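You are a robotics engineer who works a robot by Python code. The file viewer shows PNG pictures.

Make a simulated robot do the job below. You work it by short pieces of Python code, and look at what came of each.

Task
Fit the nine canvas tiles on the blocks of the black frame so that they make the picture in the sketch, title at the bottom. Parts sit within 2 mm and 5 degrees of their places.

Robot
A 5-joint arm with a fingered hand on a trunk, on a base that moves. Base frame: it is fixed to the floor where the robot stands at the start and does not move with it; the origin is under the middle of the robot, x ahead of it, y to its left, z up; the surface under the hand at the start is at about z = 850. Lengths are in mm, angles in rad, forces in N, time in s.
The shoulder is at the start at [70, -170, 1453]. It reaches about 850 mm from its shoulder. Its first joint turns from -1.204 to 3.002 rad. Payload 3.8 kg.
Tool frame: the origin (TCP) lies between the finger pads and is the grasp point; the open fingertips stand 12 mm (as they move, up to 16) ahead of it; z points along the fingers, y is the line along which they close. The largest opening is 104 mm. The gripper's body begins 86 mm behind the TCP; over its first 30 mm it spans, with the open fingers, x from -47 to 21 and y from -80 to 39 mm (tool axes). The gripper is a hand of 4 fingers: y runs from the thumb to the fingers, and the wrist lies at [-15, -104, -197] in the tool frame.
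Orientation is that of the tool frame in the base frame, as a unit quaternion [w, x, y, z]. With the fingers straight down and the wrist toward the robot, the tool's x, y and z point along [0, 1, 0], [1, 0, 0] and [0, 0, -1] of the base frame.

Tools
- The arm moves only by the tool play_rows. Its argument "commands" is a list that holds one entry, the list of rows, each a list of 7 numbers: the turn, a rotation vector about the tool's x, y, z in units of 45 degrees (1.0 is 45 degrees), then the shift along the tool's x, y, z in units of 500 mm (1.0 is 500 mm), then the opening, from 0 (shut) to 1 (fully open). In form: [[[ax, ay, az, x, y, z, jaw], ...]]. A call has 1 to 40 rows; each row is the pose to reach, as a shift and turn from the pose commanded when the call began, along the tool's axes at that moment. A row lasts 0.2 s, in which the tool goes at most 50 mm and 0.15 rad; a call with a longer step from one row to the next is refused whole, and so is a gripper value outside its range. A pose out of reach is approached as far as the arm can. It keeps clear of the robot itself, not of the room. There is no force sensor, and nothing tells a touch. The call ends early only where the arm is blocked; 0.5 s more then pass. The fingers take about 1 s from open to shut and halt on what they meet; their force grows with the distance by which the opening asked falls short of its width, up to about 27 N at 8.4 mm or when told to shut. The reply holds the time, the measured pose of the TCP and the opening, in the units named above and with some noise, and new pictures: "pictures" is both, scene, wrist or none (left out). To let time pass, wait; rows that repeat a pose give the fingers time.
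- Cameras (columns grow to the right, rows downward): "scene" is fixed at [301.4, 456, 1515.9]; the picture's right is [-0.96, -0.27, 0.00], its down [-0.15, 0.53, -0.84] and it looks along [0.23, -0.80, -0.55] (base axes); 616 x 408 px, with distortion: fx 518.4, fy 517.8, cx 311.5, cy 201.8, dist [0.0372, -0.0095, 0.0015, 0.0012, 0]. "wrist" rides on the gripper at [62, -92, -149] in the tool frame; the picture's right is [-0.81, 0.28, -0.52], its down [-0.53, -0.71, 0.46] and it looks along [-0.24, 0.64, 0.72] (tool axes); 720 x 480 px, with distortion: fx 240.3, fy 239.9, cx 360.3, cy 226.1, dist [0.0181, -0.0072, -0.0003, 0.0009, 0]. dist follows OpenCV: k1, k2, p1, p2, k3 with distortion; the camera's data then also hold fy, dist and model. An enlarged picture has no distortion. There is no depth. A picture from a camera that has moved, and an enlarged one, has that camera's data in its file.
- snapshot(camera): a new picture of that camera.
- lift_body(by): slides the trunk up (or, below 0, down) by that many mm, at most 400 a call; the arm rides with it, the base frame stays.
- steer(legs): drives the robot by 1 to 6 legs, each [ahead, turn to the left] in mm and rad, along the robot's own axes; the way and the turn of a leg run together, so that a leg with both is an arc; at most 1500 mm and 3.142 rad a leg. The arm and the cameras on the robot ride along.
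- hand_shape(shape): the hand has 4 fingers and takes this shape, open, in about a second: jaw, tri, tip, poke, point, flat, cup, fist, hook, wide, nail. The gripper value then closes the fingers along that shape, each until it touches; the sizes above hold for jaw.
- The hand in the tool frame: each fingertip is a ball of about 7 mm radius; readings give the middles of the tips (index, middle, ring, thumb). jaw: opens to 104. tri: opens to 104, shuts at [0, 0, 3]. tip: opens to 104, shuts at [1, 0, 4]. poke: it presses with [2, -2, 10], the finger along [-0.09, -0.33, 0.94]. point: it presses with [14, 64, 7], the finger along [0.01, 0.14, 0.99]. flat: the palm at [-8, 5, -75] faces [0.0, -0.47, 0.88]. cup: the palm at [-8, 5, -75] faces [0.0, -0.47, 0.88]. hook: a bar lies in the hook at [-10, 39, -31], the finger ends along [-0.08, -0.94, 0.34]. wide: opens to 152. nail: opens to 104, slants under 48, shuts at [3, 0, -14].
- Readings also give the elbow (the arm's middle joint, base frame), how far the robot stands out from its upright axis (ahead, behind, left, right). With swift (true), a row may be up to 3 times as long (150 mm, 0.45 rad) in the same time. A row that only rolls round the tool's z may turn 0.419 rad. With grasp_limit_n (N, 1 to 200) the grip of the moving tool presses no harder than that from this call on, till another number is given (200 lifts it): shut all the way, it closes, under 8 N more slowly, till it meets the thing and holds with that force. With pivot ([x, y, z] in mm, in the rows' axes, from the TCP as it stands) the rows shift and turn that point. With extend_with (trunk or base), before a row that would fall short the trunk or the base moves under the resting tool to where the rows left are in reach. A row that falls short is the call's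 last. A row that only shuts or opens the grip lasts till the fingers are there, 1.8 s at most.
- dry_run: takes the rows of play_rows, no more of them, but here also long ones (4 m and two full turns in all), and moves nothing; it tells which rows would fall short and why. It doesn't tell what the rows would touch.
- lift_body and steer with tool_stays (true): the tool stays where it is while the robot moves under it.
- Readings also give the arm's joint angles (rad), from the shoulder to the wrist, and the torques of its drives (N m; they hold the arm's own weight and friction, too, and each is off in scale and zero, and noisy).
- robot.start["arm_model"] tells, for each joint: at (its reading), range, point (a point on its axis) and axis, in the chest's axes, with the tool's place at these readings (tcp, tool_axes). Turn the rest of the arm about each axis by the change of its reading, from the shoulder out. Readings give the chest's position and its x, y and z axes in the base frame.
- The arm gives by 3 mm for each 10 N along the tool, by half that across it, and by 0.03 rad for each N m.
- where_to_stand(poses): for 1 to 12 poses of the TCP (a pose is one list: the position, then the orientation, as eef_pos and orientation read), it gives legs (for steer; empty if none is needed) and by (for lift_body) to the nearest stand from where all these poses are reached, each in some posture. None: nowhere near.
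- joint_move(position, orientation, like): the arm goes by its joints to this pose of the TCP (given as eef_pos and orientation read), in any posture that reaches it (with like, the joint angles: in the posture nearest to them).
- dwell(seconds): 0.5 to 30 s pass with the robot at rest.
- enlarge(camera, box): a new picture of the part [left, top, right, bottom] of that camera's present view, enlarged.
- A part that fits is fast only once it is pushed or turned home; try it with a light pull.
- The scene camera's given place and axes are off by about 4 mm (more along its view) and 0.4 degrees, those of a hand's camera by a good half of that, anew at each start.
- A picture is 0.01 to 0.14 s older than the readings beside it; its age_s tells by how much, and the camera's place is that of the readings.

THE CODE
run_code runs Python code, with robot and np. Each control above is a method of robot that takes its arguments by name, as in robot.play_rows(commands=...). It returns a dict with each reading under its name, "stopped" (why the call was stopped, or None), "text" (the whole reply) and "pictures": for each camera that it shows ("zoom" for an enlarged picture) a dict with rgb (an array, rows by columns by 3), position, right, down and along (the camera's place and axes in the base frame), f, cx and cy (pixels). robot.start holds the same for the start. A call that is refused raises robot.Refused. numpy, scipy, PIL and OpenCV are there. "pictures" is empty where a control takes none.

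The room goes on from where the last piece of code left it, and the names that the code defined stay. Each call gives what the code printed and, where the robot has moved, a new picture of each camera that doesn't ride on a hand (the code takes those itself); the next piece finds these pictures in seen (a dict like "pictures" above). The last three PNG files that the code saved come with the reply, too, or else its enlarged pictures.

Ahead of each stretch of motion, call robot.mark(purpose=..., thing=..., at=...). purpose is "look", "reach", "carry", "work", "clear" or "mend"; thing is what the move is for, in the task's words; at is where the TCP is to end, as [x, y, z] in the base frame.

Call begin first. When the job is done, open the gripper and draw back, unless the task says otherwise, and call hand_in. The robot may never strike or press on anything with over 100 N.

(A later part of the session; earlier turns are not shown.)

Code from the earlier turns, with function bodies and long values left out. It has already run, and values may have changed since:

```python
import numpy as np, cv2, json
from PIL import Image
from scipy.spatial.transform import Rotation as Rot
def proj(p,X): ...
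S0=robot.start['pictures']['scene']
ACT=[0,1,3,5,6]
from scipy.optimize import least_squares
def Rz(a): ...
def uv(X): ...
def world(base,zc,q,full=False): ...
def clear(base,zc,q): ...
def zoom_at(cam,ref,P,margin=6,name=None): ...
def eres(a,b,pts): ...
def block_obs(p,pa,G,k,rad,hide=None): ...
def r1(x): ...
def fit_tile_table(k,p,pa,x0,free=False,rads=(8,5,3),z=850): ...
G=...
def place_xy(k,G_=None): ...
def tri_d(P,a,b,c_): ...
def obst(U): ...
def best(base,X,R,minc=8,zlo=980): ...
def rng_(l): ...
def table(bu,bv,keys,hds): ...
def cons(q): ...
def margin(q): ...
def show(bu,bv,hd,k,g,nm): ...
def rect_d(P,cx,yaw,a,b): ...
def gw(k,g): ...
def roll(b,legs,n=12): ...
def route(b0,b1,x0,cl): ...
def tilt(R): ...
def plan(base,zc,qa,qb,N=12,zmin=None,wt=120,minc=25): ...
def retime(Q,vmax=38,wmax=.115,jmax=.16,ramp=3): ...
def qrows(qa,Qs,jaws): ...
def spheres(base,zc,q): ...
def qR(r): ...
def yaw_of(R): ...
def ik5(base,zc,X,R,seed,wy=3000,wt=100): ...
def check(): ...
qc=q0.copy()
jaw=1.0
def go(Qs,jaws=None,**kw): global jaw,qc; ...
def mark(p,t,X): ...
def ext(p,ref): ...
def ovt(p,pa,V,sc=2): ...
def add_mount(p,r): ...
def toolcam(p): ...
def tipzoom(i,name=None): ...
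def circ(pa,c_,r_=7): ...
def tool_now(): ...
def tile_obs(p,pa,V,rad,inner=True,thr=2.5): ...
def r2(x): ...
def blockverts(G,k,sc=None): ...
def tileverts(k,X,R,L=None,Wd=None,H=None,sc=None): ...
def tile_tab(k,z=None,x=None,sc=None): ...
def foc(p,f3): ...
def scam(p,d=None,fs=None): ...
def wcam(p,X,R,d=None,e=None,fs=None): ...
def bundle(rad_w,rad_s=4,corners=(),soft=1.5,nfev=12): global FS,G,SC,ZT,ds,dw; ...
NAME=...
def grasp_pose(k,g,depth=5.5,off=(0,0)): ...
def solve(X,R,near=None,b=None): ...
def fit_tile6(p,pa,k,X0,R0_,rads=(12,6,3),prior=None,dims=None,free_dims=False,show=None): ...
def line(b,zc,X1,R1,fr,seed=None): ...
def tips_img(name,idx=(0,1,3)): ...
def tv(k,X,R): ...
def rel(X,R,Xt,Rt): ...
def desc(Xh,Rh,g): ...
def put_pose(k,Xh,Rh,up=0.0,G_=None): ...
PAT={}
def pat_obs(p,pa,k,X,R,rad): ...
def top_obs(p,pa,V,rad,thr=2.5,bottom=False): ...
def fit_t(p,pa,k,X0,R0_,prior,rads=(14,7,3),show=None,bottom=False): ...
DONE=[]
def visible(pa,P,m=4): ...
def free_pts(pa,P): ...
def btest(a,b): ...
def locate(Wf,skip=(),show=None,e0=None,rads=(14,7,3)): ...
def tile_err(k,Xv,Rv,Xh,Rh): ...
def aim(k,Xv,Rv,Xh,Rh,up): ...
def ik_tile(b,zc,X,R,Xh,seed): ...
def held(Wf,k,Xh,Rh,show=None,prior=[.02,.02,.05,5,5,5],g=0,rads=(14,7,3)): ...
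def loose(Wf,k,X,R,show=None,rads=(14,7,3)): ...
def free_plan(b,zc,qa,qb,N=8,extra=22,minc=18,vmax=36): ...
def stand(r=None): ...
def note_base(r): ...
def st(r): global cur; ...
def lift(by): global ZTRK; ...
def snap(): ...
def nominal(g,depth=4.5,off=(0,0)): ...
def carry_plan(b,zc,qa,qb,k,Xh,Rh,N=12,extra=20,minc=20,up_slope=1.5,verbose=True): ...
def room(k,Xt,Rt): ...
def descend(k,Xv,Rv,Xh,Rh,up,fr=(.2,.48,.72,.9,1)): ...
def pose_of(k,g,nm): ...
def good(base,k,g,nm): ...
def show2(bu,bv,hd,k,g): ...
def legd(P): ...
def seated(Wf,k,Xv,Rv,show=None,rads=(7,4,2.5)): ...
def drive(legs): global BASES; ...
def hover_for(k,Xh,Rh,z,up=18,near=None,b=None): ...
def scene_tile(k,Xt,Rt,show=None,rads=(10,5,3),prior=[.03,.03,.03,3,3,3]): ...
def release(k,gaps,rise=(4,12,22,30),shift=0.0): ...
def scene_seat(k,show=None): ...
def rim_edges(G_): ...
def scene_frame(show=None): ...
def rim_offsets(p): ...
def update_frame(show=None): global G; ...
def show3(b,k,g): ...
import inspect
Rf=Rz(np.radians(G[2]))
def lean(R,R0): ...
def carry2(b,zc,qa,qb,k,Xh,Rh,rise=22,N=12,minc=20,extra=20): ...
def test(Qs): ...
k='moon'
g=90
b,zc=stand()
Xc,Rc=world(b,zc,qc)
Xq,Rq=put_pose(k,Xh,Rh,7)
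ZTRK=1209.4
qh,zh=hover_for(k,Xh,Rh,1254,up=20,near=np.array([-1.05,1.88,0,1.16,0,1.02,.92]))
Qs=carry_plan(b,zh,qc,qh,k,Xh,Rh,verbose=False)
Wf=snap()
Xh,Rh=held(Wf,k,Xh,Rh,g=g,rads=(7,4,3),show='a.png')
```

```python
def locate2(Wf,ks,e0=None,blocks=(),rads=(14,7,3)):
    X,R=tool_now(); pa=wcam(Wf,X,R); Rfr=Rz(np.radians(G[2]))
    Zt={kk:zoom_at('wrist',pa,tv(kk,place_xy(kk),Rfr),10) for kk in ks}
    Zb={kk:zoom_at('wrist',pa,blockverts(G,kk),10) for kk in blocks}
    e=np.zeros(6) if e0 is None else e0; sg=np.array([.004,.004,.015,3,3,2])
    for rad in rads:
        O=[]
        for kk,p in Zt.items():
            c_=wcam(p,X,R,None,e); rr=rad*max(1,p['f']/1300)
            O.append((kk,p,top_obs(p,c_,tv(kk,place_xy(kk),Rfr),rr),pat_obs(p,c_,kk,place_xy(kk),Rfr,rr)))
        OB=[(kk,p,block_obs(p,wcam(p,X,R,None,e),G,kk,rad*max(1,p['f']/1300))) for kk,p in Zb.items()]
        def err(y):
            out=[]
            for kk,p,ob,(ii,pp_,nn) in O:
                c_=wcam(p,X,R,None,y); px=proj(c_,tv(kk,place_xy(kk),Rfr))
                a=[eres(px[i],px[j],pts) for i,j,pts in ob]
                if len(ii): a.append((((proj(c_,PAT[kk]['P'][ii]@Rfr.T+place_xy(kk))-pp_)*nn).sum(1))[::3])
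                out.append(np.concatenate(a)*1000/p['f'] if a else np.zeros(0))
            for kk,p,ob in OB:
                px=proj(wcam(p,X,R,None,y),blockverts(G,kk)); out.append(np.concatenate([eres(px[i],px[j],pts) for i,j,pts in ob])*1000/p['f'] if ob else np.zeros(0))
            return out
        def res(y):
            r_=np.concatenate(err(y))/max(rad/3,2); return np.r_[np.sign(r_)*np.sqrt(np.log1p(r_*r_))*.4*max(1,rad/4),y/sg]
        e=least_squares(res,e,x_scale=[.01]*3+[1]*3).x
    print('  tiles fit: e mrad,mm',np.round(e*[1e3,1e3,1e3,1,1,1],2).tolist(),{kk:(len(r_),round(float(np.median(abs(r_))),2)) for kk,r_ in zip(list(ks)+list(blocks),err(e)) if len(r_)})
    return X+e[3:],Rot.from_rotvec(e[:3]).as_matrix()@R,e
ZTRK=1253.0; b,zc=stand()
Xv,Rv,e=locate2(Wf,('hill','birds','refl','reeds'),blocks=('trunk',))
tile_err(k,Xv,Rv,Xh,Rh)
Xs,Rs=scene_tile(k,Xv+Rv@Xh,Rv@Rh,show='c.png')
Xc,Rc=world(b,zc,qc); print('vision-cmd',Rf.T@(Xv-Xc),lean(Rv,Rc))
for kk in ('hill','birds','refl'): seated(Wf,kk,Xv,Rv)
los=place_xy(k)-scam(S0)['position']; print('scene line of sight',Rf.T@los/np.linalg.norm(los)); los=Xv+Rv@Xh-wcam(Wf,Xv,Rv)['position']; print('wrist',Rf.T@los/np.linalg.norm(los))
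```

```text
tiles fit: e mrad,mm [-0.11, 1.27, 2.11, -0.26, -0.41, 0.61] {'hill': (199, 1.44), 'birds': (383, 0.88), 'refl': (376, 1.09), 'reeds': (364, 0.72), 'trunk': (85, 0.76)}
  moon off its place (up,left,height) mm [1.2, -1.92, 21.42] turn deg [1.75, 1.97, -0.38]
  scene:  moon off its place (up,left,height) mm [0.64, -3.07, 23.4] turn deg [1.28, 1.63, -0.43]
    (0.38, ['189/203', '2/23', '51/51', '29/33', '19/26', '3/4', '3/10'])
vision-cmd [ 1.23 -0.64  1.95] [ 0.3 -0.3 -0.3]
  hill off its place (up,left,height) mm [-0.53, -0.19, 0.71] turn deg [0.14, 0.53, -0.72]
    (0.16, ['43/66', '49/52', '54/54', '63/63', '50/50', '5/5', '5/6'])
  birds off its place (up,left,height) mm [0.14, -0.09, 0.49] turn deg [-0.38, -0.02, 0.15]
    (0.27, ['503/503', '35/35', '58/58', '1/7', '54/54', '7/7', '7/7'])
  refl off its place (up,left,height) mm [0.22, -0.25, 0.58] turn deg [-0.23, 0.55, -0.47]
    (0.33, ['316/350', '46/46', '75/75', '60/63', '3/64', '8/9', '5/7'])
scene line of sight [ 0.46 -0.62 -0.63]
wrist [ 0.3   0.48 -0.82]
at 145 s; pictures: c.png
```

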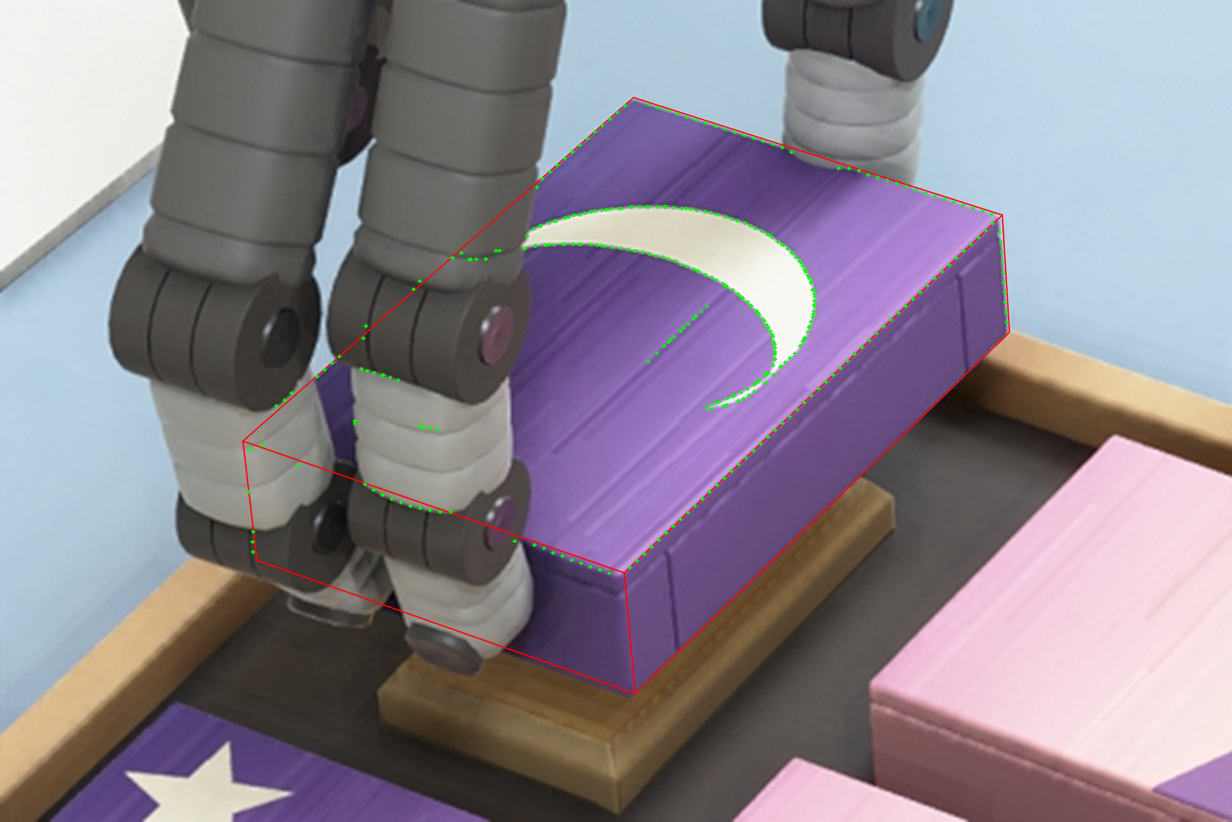

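```python
def cross_fix(k,Xv,Rv,Xh,Rh,Xs,Rs,camw):
    """cross the two lines of sight through the middle of the tile's top; returns the in-hand place"""
    top=np.array([0,0,16.3]); A=Xv+Rv@(Xh+Rh@top); B=Xs+Rs@top
    a=A-camw; a/=np.linalg.norm(a); c_=B-scam(S0)['position']; c_/=np.linalg.norm(c_)
    t=np.linalg.lstsq(np.c_[a,-c_],B-A,rcond=None)[0]; P=(A+a*t[0]+B+c_*t[1])/2
    print('  along the sights',t.round(2),'miss',np.linalg.norm(A+a*t[0]-B-c_*t[1]).round(2))
    Xh2=Rv.T@(P-Xv)-Rh@top; print('  true in hand',(Xh2+Rh@top).round(2)); tile_err(k,Xv,Rv,Xh2,Rh); return Xh2
Xh2=cross_fix(k,Xv,Rv,Xh,Rh,Xs,Rs,wcam(Wf,Xv,Rv)['position'])
r=descend(k,Xv+Rf@np.array([0,0.8,0]),Rv,Xh2,Rh,up=8.5,fr=(.25,.6,.88,1))
Wf=snap(); Xh,Rh=held(Wf,k,Xh,Rh,g=g,rads=(7,4,3))
Xv,Rv,e=locate2(Wf,('hill','birds','refl','reeds'),e0=e,blocks=('trunk',))
tile_err(k,Xv,Rv,Xh,Rh)
Xs,Rs=scene_tile(k,Xv+Rv@Xh2,Rv@Rh,show='c.png')
Xh2=cross_fix(k,Xv,Rv,Xh,Rh,Xs,Rs,wcam(Wf,Xv,Rv)['position'])
for tp in (cur['fingertips'][0],cur['fingertips'][1]): print('tip rel. to the right top edge of cloud',Rf.T@(Xv+Rv@np.array(tp)-place_xy('cloud'))-[0,-25.2,16.3])
scene_seat('cloud',show='b.png')
```

```text
along the sights [-2.26  0.17] miss 0.19
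  true in hand [-0.65 -0.98 -0.81]
  moon off its place (up,left,height) mm [0.54, -3.06, 23.26] turn deg [1.75, 1.97, -0.38]
  tile tilt on the way down [2.0, 1.2, 0.4, 0.1]
t 146.2 stopped None | eef [624.3, -282.8, 882.7] gap 70.3 chest [149.0, 145.6, 1252.9] tips [[8.1, 40.8, 4.7], [-8.6, 42.5, 4.5], [-0.4, -44.7, 3.5]] tau [7.46, 8.63, -2.72, 0.42, 0.18]
  eef-cmd [1.28 0.11 1.11] deg [0.09, -0.02, -0.13] | eef-fk(q) [0.7  0.66 0.67] | dq mrad [ 3. -3. -1. -1.  2.]
  in hand: top middle [-1.29, 0.08, 0.95] turn deg [-0.61, 1.02, -0.43] (0.19, ['182/185', '30/30', '60/60', '19/23', '6/7'])
  tiles fit: e mrad,mm [1.37, 1.24, 0.49, -0.65, -0.74, 1.22] {'hill': (198, 1.58), 'birds': (379, 0.97), 'refl': (376, 1.2), 'reeds': (352, 0.8), 'trunk': (71, 0.93)}
  moon off its place (up,left,height) mm [-0.17, -0.03, 6.77] turn deg [-0.08, 0.51, 0.09]
  scene:  moon off its place (up,left,height) mm [0.04, -1.53, 8.26] turn deg [-0.05, -0.13, 0.39]
    (0.29, ['182/190', '3/14', '49/49', '30/32', '11/18', '8/9'])
  along the sights [-2.2  -0.81] miss 0.48
  true in hand [-0.76 -0.98 -0.92]
  moon off its place (up,left,height) mm [-0.72, -1.07, 8.65] turn deg [-0.08, 0.51, 0.09]
tip rel. to the right top edge of cloud [ -9.14 -11.19   2.45]
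tip rel. to the right top edge of cloud [ 7.57 -9.58  2.78]
  scene:  cloud off its place (up,left,height) mm [0.32, -0.4, 0.06] turn deg [-0.44, -0.05, -0.0]
    (0.59, ['165/175', '38/43', '15/41', '42/42', '41/41', '11/11', '11/11'])
at 146 s; pictures: scene, c.png, b.png
```

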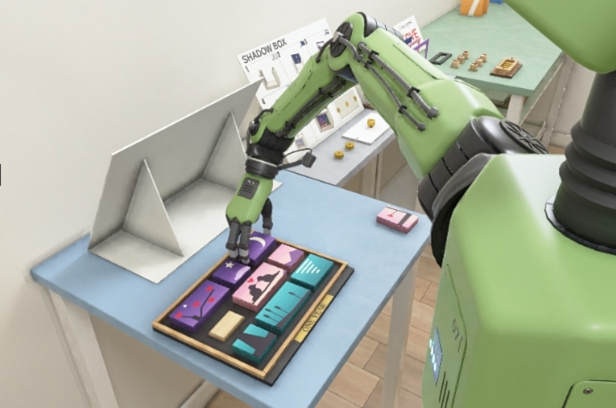

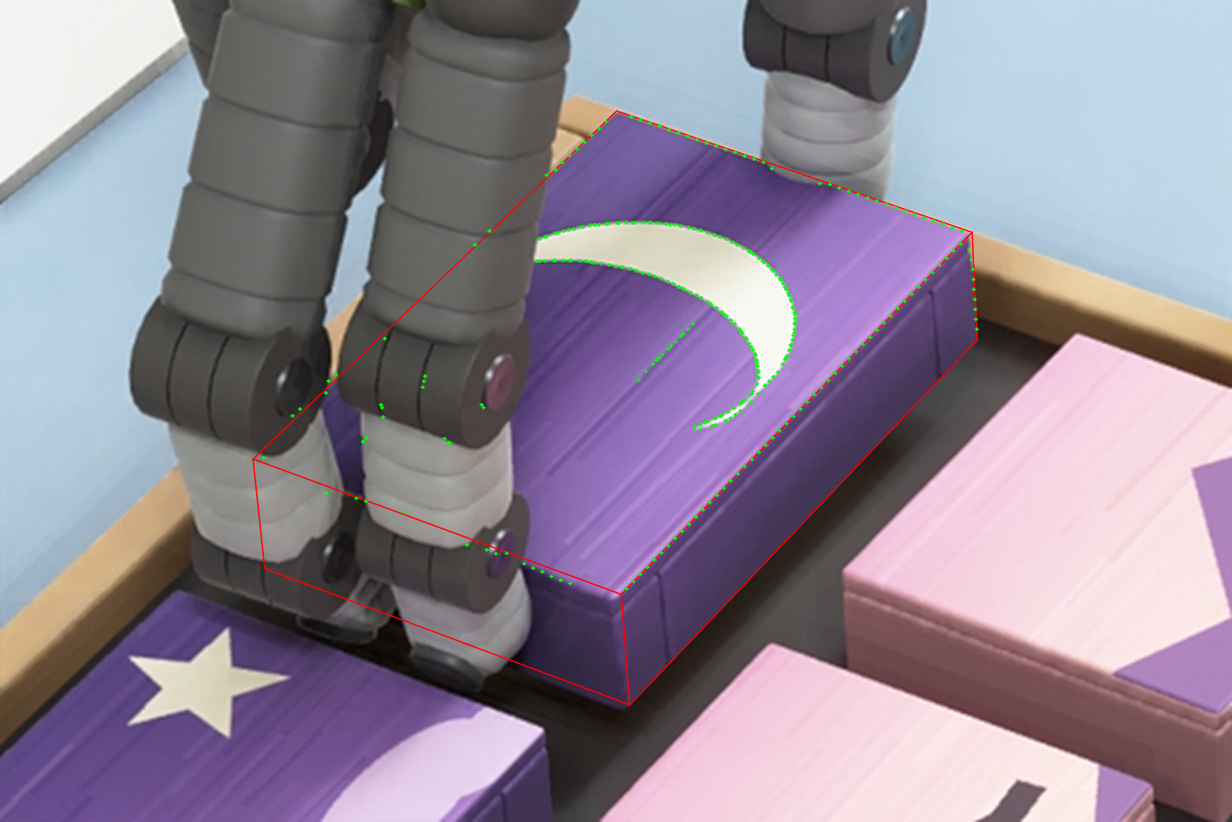

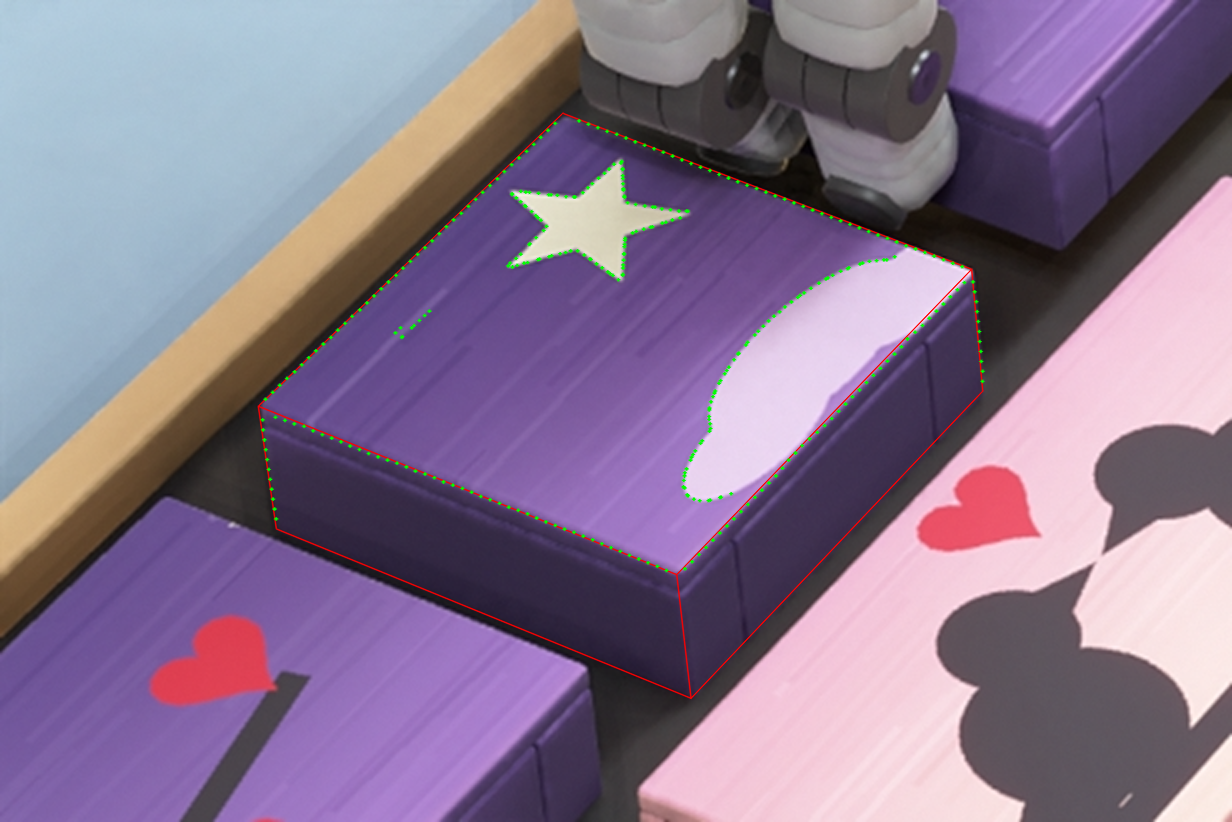

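```python
b,zc=stand(); Xc,Rc=world(b,zc,qc)
Qs=line(b,zc,Xc+Rf@np.array([0.2,-0.6,0]),Rc,(1,))
mark('clear',NAME[k],Xc+[0,0,25])
r=go(Qs+Qs,[76.3/104]*2,pictures='none')
scene_seat(k,show='c.png'); scene_seat('cloud',show='b.png'); update_frame()
```

```text
t 147.1 stopped None | eef [624.6, -283.1, 882.9] gap 75.3 chest [149.0, 145.6, 1252.9] tips [[8.0, 44.1, 4.3], [-8.0, 45.3, 4.1], [0.1, -48.5, 3.3]] tau [6.88, 8.24, -2.54, 0.35, 0.16]
  eef-cmd [1.48 0.43 1.31] deg [0.14, -0.11, -0.35] | eef-fk(q) [0.97 0.36 0.87] | dq mrad [ 3. -2.  1. -1.  3.]
  scene:  moon off its place (up,left,height) mm [-0.16, -0.85, -0.15] turn deg [0.6, -0.33, 0.86]
    (0.31, ['186/191', '3/18', '50/50', '37/37', '19/23', '8/9'])
  scene:  cloud off its place (up,left,height) mm [0.35, -0.21, -0.0] turn deg [-0.49, -0.12, 0.19]
    (0.56, ['163/175', '35/43', '21/41', '26/27', '39/41', '11/11', '11/11'])
  frame moved since the start by (up,left) mm [0.26, 0.46] deg 0.042 501
at 147 s; pictures: scene, c.png, b.png
```

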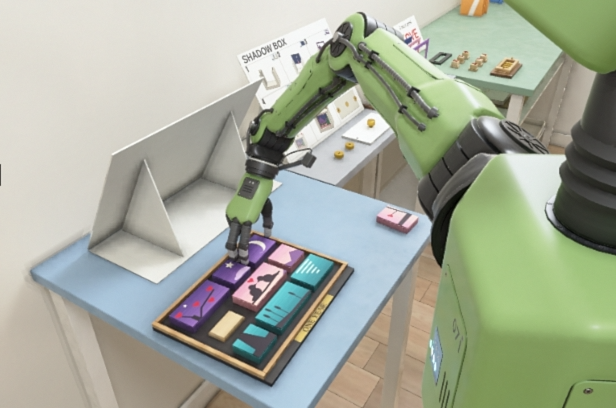

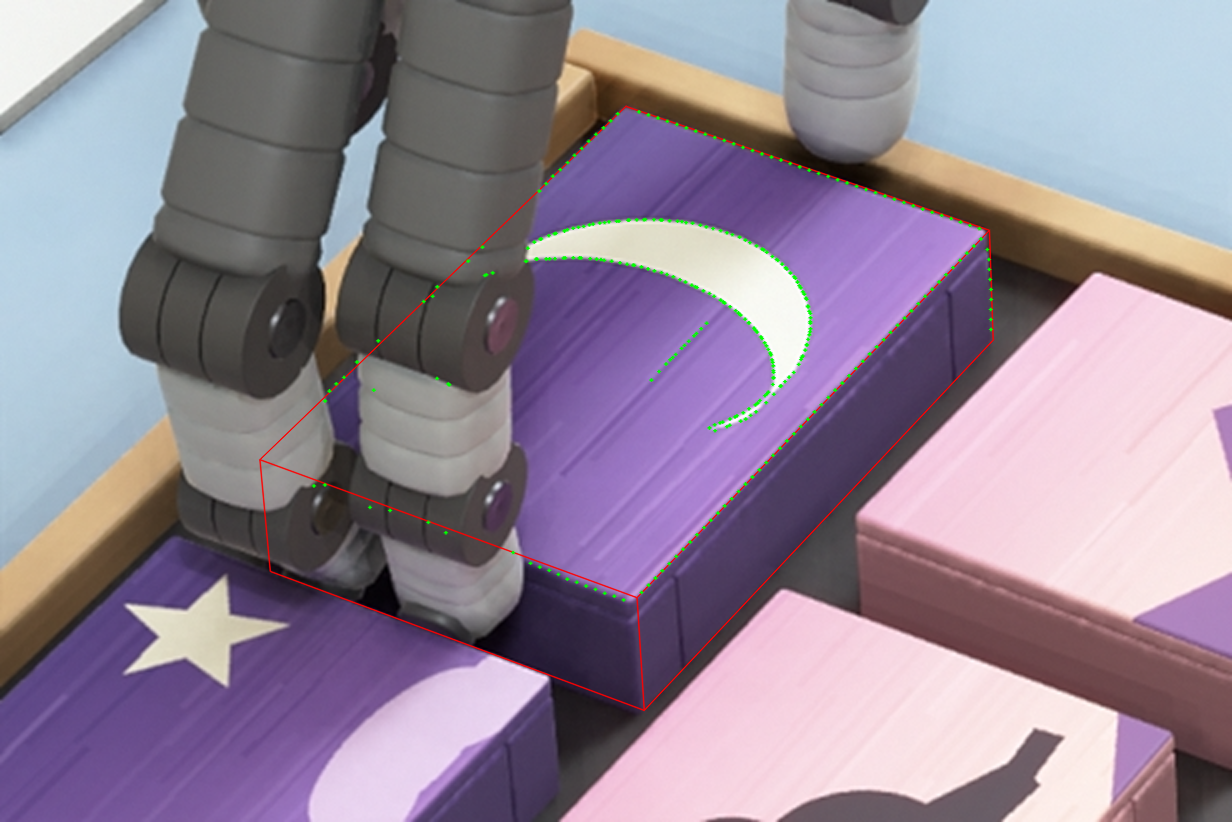

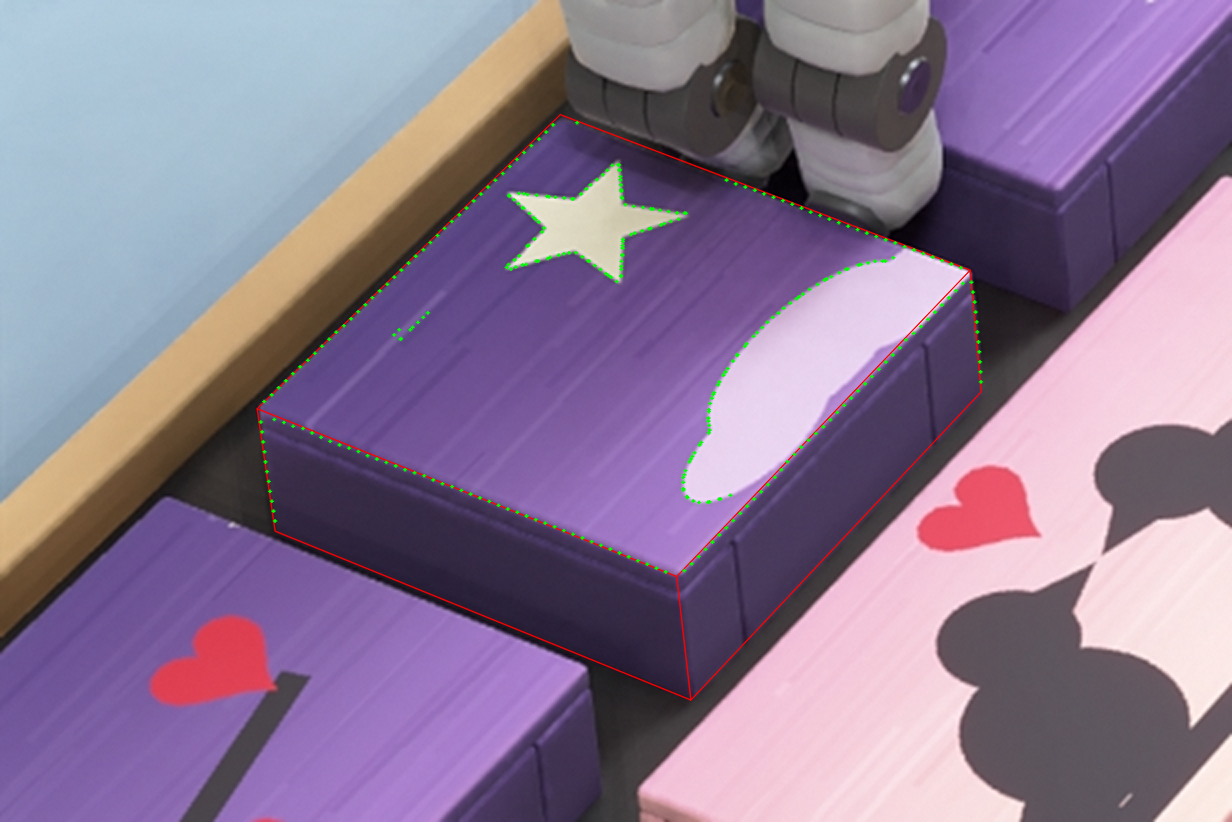

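```python
DONE.append(k)
for hd in (12.9,20,24,26,28,30,32,34,36):
    bb=np.array([b[0],b[1],np.radians(hd)]); show3(bb,'trunk',-90)
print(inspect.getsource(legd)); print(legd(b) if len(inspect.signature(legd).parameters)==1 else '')
```

```text
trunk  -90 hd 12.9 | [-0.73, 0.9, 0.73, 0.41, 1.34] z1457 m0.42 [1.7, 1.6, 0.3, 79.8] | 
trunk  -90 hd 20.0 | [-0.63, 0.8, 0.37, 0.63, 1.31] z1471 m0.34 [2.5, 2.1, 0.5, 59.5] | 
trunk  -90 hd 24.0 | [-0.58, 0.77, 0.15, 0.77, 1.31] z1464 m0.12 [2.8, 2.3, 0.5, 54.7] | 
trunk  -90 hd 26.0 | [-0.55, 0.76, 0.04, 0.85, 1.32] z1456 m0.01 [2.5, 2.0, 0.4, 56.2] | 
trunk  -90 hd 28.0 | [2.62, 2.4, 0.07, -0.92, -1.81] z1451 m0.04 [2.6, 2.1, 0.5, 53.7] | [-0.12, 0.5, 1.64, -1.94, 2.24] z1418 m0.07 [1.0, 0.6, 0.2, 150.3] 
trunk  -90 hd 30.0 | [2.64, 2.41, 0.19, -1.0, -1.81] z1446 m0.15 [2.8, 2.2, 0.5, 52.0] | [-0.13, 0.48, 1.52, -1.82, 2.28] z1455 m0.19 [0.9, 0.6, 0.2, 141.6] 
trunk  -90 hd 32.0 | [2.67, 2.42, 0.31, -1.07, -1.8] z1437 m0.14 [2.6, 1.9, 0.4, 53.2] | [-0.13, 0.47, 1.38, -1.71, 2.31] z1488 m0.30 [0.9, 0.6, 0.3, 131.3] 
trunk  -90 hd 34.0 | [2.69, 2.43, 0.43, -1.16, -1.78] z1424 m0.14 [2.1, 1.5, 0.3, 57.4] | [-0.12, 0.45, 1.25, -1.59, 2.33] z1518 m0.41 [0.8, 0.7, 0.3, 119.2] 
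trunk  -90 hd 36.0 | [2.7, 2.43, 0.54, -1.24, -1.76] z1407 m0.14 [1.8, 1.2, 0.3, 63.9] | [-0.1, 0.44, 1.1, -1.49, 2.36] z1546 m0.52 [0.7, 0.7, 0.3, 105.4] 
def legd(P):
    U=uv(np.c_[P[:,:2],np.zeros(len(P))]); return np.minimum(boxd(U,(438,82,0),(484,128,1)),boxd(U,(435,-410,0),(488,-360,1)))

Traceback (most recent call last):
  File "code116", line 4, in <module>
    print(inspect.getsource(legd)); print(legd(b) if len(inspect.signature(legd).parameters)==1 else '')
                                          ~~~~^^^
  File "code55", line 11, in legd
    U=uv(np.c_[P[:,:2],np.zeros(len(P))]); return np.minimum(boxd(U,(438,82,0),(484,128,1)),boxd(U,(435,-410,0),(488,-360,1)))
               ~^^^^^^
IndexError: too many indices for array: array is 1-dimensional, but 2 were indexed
at 147 s; pictures: none, as the robot has not moved
```

```python
b,zc=stand(); Xc,Rc=world(b,zc,qc)
print('clearance rising',[round(clear(b,z,qc)) for z in np.linspace(zc,1457,8)])
Qs=line(b,zc,Xc+Rf@np.array([0,-1.5,7]),Rc,((.8,.8,.35),1))
mark('clear',NAME['moon'],Xc+[0,0,211])
r=go(Qs,pictures='none')
scene_seat('moon'); scene_seat('cloud')
k='trunk'; g=-90
Xp,Rp=grasp_pose(k,g,3.2)
qp,zp=solve(Xp,Rp); print(qp[ACT],zp,uv(Xp))
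print('clearance rising',[round(clear(b,z,qc)) for z in np.linspace(zc,zp,8)])
qh=qp
for dz in (13,26): qh=ik5(b,zp,Xp+[0,0,dz],Rp,qh)
Qs=free_plan(b,zp,qc,qh,minc=30)
for q in Qs:
    X,R=world(b,zp,q); print(uv(X)[0].round(0),round(tilt(R),1),round(np.degrees(yaw_of(R))),round(clear(b,zp,q)))
test(list(Qs))
```

```text
clearance rising [37, 66, 86, 94, 100, 110, 119, 126]
t 148.0 stopped None | eef [624.1, -285.5, 888.5] gap 75.1 chest [149.3, 145.5, 1253.3] tips [[7.4, 44.6, 4.1], [-8.0, 45.3, 4.1], [-0.6, -47.6, 2.5]] tau [7.44, 9.14, -2.93, 0.45, 0.14]
  eef-cmd [ 1.26 -0.51 -0.09] deg [-0.06, -0.44, -0.24] | eef-fk(q) [ 0.03 -0.08 -0.07] | dq mrad [ 5. -5.  2. -8.  1.]
  scene:  moon off its place (up,left,height) mm [-0.73, -0.07, 0.57] turn deg [0.24, -0.23, 0.62]
    (0.38, ['186/190', '9/23', '50/50', '37/37', '21/26', '4/8', '6/9'])
  scene:  cloud off its place (up,left,height) mm [0.32, 0.18, -0.02] turn deg [-0.44, -0.05, 0.39]
    (0.6, ['163/175', '37/43', '13/41', '42/42', '40/41', '11/11', '11/11'])
[-0.73  0.9   0.73  0.41  1.34] 1458.9493528835678 [[ 483.78 -369.09  867.51]]
clearance rising [45, 74, 85, 93, 100, 111, 120, 127]
  rows 17 max tilt 5.0 tips low [1079.0, 1069.0, 1055.0, 1041.0, 1027.0, 1014.0, 1000.0, 987.0, 973.0, 959.0, 945.0, 932.0, 918.0, 905.0, 892.0, 883.0, 879.0] min clr 47.0
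[ 672. -118. 1090.] 0.6 75 128
[ 665. -131. 1080.] 1.2 71 131
[ 654. -150. 1067.] 2.0 64 135
[ 643. -168. 1053.] 2.7 58 141
[ 631. -187. 1039.] 3.3 51 149
[ 620. -205. 1025.] 3.8 45 159
[ 608. -223. 1012.] 4.2 38 169
[ 595. -240.  998.] 4.5 32 155
[ 583. -257.  985.] 4.7 25 141
[ 570. -274.  971.] 4.9 19 127
[ 556. -291.  958.] 4.9 12 113
[ 543. -307.  945.] 4.9 6 100
[ 529. -323.  932.] 4.8 -1 86
[ 514. -339.  919.] 4.6 -7 73
[ 499. -354.  906.] 4.4 -14 59
[ 489. -364.  898.] 4.3 -18 51
[ 484. -369.  893.] 4.2 -20 47
every row is in reach fingertips at the last pose, as now bent (base frame): [[416.0, -490.0, 681.0], [410.0, -505.0, 681.0], [358.0, -506.0, 744.0], [327.0, -466.0, 688.0]]
at 148 s; pictures: scene, 599_zoom.png, 600_zoom.png
```

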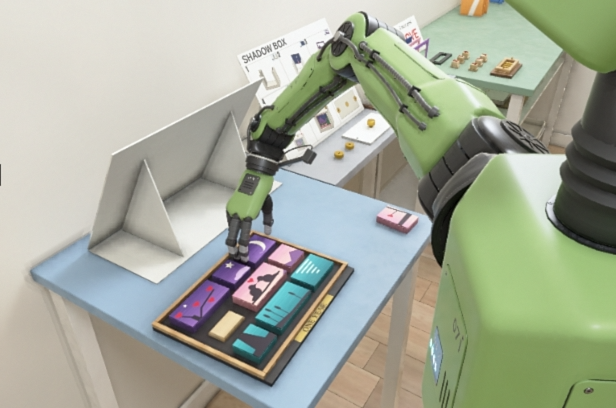

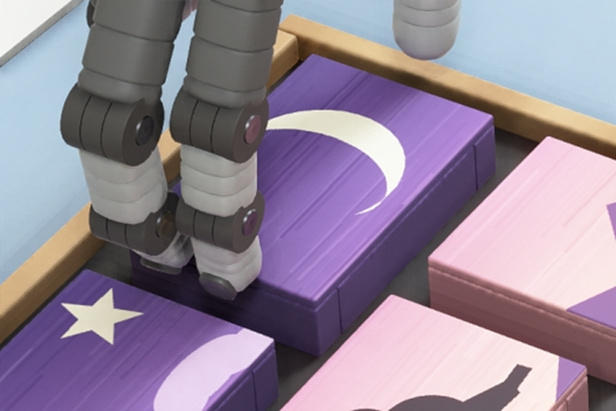

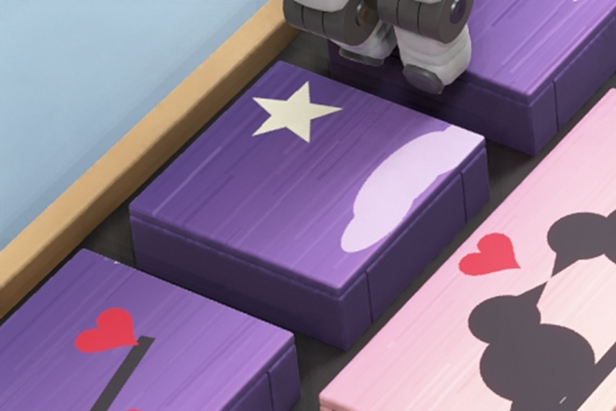

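```python
r=lift(zp-zc)
assert abs(r['chest position'][2]-zp)<4
mark('reach',NAME[k],Xp)
r=go(Qs,[jaw]*2+[89/104]*(len(Qs)-2),pictures='none')
b,zc=stand()
Wf=snap(); Image.fromarray(Wf['rgb']).resize((1440,960),Image.LANCZOS).save('b.png')
Xv,Rv,e=locate2(Wf,('hill','refl'))
dX,dy=loose(Wf,k,Xv,Rv,show='a.png')
Xc,Rc=world(b,zc,qc); print('vision-cmd',(Xv-Xc),lean(Rv,Rc),'-> tile in command frame',dX-(Xv-Xc))
for kk in DONE: scene_seat(kk)
```

```text
t 150.9 stopped None | eef [624.2, -285.2, 1094.2] gap 75.1 chest [147.4, 144.0, 1460.6] tips [[7.4, 44.6, 4.1], [-8.0, 45.3, 4.1], [-0.6, -47.6, 2.5]] tau [7.69, 9.26, -2.85, 0.45, 0.19]
  eef-cmd [ 1.38 -0.16 -0.34] deg [0.07, -0.34, -0.24] | eef-fk(q) [ 0.63 -0.42 -0.38] | dq mrad [ 5. -5.  3. -6.  1.]
t 154.6 stopped None | eef [371.0, -481.7, 893.9] gap 87.6 chest [146.9, 144.3, 1460.7] tips [[9.1, 52.1, 4.3], [-8.8, 51.0, 4.6], [0.5, -52.8, 3.0]] tau [-5.22, 11.58, -1.32, -0.04, 0.17]
  eef-cmd [0.92 1.41 0.42] deg [0.14, -0.08, -0.13] | eef-fk(q) [0.38 0.32 0.98] | dq mrad [ 1. -1.  2. -1.  1.]
  tiles fit: e mrad,mm [-14.42, -5.78, -0.48, 2.9, 2.49, 1.19] {'hill': (279, 0.74), 'refl': (322, 0.58)}
  trunk seen off by [2.63, 1.94, 0.67] -0.36 (0.3, ['289/296', '30/33', '3/6', '34/35', '0/5'])
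vision-cmd [3.62 3.74 1.11] [-0.6 -0.6 -0.1] -> tile in command frame [-0.99 -1.8  -0.45]
  scene:  hill off its place (up,left,height) mm [-0.68, 0.99, 0.61] turn deg [-0.05, -0.41, -0.65]
    (0.23, ['93/93', '33/33', '6/37', '44/44', '37/37', '10/10', '11/11'])
  scene:  birds off its place (up,left,height) mm [0.45, 0.31, 0.19] turn deg [0.0, -0.05, 0.09]
    (0.13, ['503/503', '32/32', '53/57', '30/30', '58/58', '7/7', '7/7'])
  scene:  cloud off its place (up,left,height) mm [0.73, -0.26, -0.47] turn deg [-0.17, -0.12, 0.35]
    (0.54, ['173/175', '44/44', '5/41', '42/42', '41/41', '9/9', '11/11'])
  scene:  branch off its place (up,left,height) mm [0.26, -0.39, -0.19] turn deg [0.31, -0.38, 0.36]
    (0.12, ['561/561', '0/12', '58/62', '29/29', '62/62', '0/7', '5/7'])
  scene:  refl off its place (up,left,height) mm [0.58, 0.2, 0.03] turn deg [0.19, -0.04, -0.33]
    (0.17, ['350/350', '39/39', '0/20', '38/38', '0/38', '0/9'])
  scene:  reeds off its place (up,left,height) mm [-0.47, 0.25, 1.04] turn deg [0.29, -0.24, -0.14]
    (0.26, ['467/467', '8/33', '55/56', '31/31', '57/57', '3/6', '7/7'])
  scene:  root off its place (up,left,height) mm [-0.2, 0.12, -0.29] turn deg [-0.22, 0.19, -0.14]
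    (0.23, ['120/120', '33/43', '42/42', '42/42', '35/36', '7/7', '9/9'])
  scene:  moon off its place (up,left,height) mm [-0.72, -0.14, 0.52] turn deg [0.01, -0.23, 0.46]
    (0.37, ['291/292', '37/39', '50/50', '11/37', '50/50', '1/8', '3/9'])
at 155 s; pictures: scene, b.png, a.png
```

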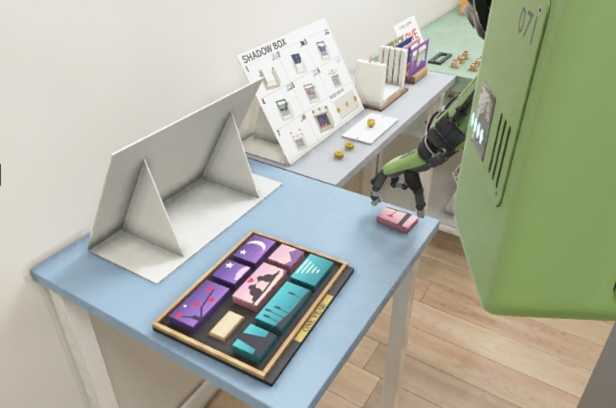

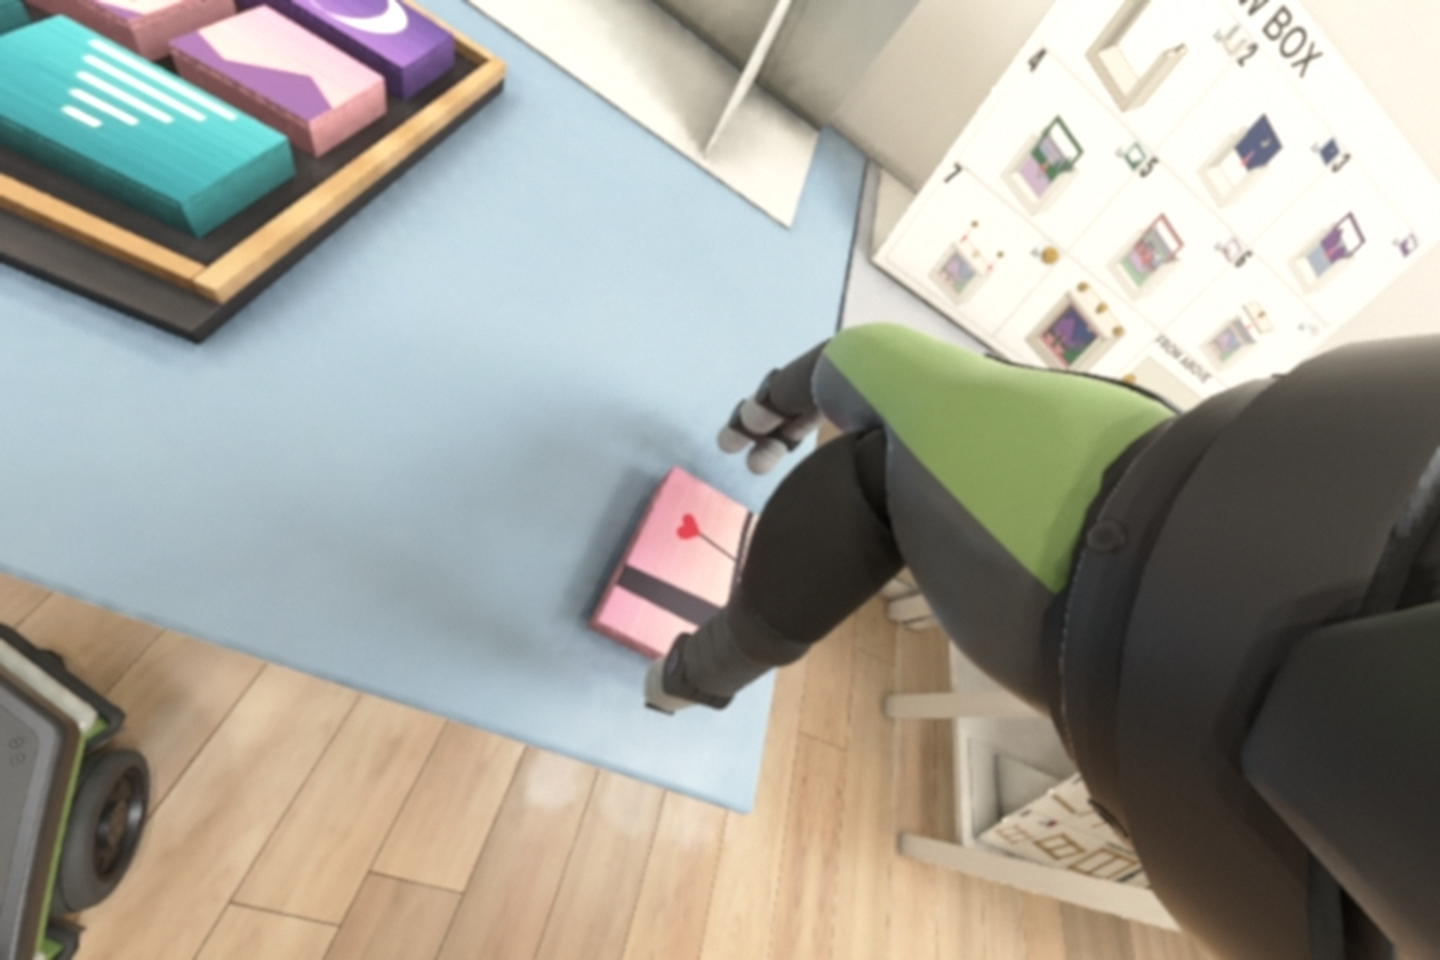

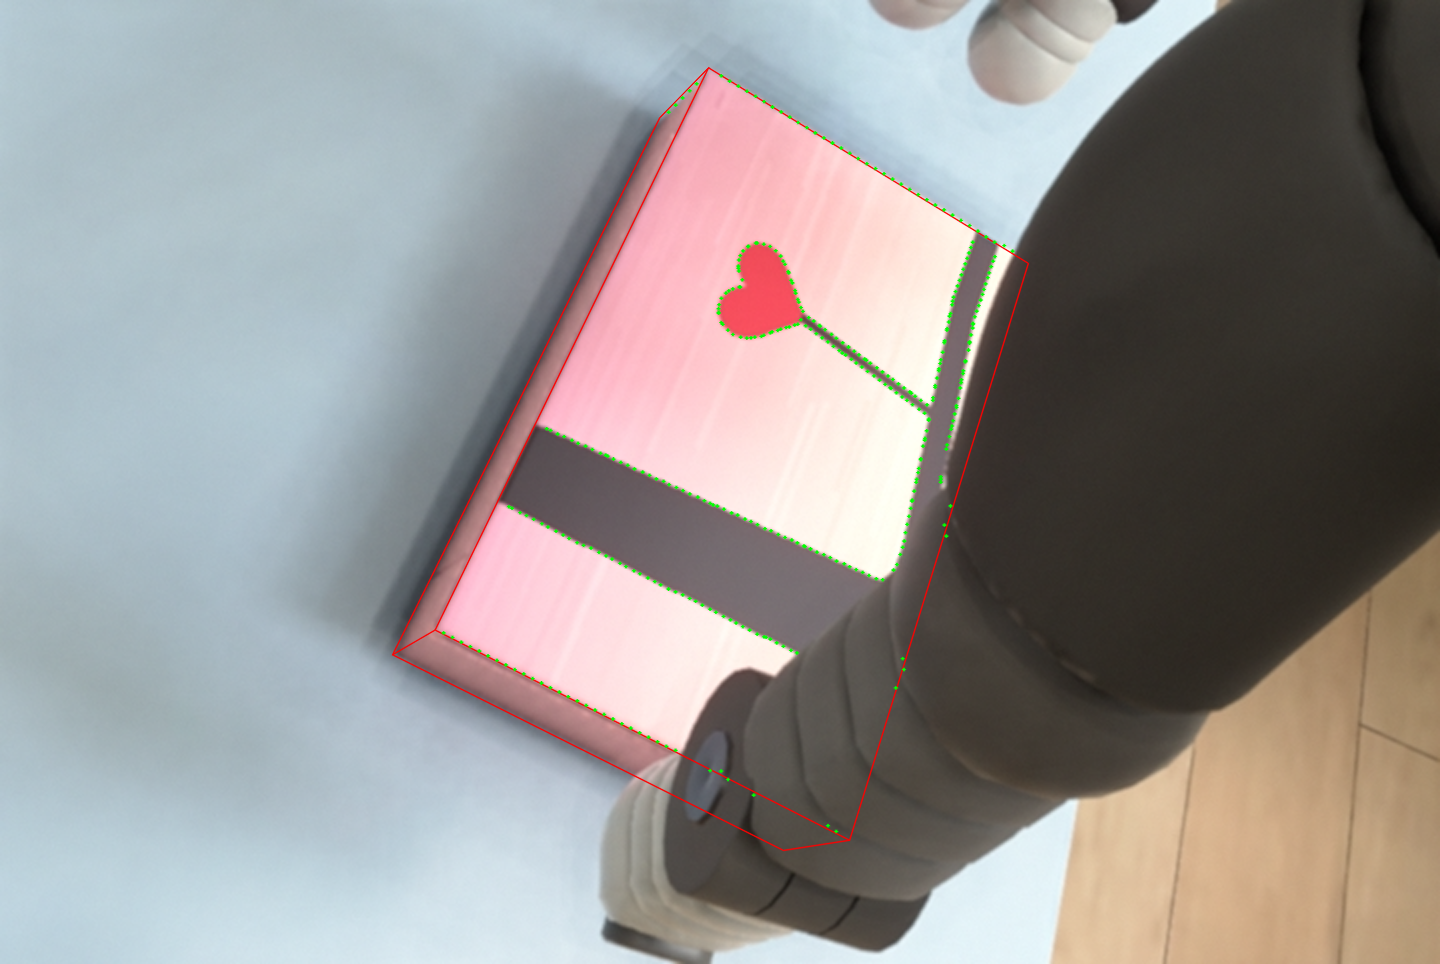

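```python
Xn,Rn=tool_now(); dX,dy=loose(Wf,k,Xn,Rn); d_=dX-(Xn-Xc); print(d_)
Xp1=Xp+np.array([d_[0],d_[1],0.2])
Qs=line(b,zc,Xp1,Rz(np.radians(dy*.7))@Rp,((.4,.4,.15),(.85,.85,.45),(1,1,.75),(1,1,.93),1))
assert np.linalg.norm(d_)<3.5
r=go(Qs+[Qs[-1]],[jaw]*5+[0],grasp_limit_n=8,pictures='none')
Wf=snap(); Xh,Rh=held(Wf,k,*nominal(g,3.2),show='a.png',g=g)
b,zc=stand(); Xc,Rc=world(b,zc,qc)
for dz in (20,35,45):
    q=ik5(b,zc,Xc+[0,0,dz],Rc,qc); X,R=world(b,zc,q); print(dz,round(tilt(R),1),tv(k,X+R@Xh,R@Rh)[:4,2].min().round())
for hd in (13,17,21,25,30):
    bb=np.array([b[0],b[1],np.radians(hd)]); X,R=world(bb,zc,q); print(hd,uv(X)[0].round(),round(clear(bb,zc,q)),round(room(k,X+R@Xh,R@Rh),1))
```

```text
trunk seen off by [-0.2, -0.34, -1.23] -0.47 (0.2, ['294/296', '30/32', '3/7', '35/35', '5/5'])
[-0.92 -1.58 -1.16]
t 157.4 stopped None | eef [369.3, -483.7, 868.0] gap 71.4 chest [147.0, 144.3, 1460.7] tips [[9.1, 44.5, 4.5], [-7.7, 44.4, 3.8], [0.3, -44.5, 2.8]] tau [-5.37, 12.71, -1.01, -0.01, 0.18]
  eef-cmd [0.17 0.93 0.29] deg [0.1, -0.07, -0.27] | eef-fk(q) [-0.14  0.43  1.12] | dq mrad [ 4. -3. -3.  0.  1.]
  in hand: top middle [-0.68, 2.5, 2.26] turn deg [-0.48, 0.57, -0.44] (0.24, ['192/195', '20/21', '28/31', '57/58', '6/7'])
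20 3.2 867.0
35 5.8 879.0
45 7.6 888.0
13 [ 484. -371.  913.] 63 171.3
17 [ 521. -343.  913.] 63 143.3
21 [ 557. -312.  913.] 63 114.0
25 [ 590. -280.  913.] 63 81.2
30 [ 628. -236.  913.] 63 40.2
at 157 s; pictures: scene, a.png
```

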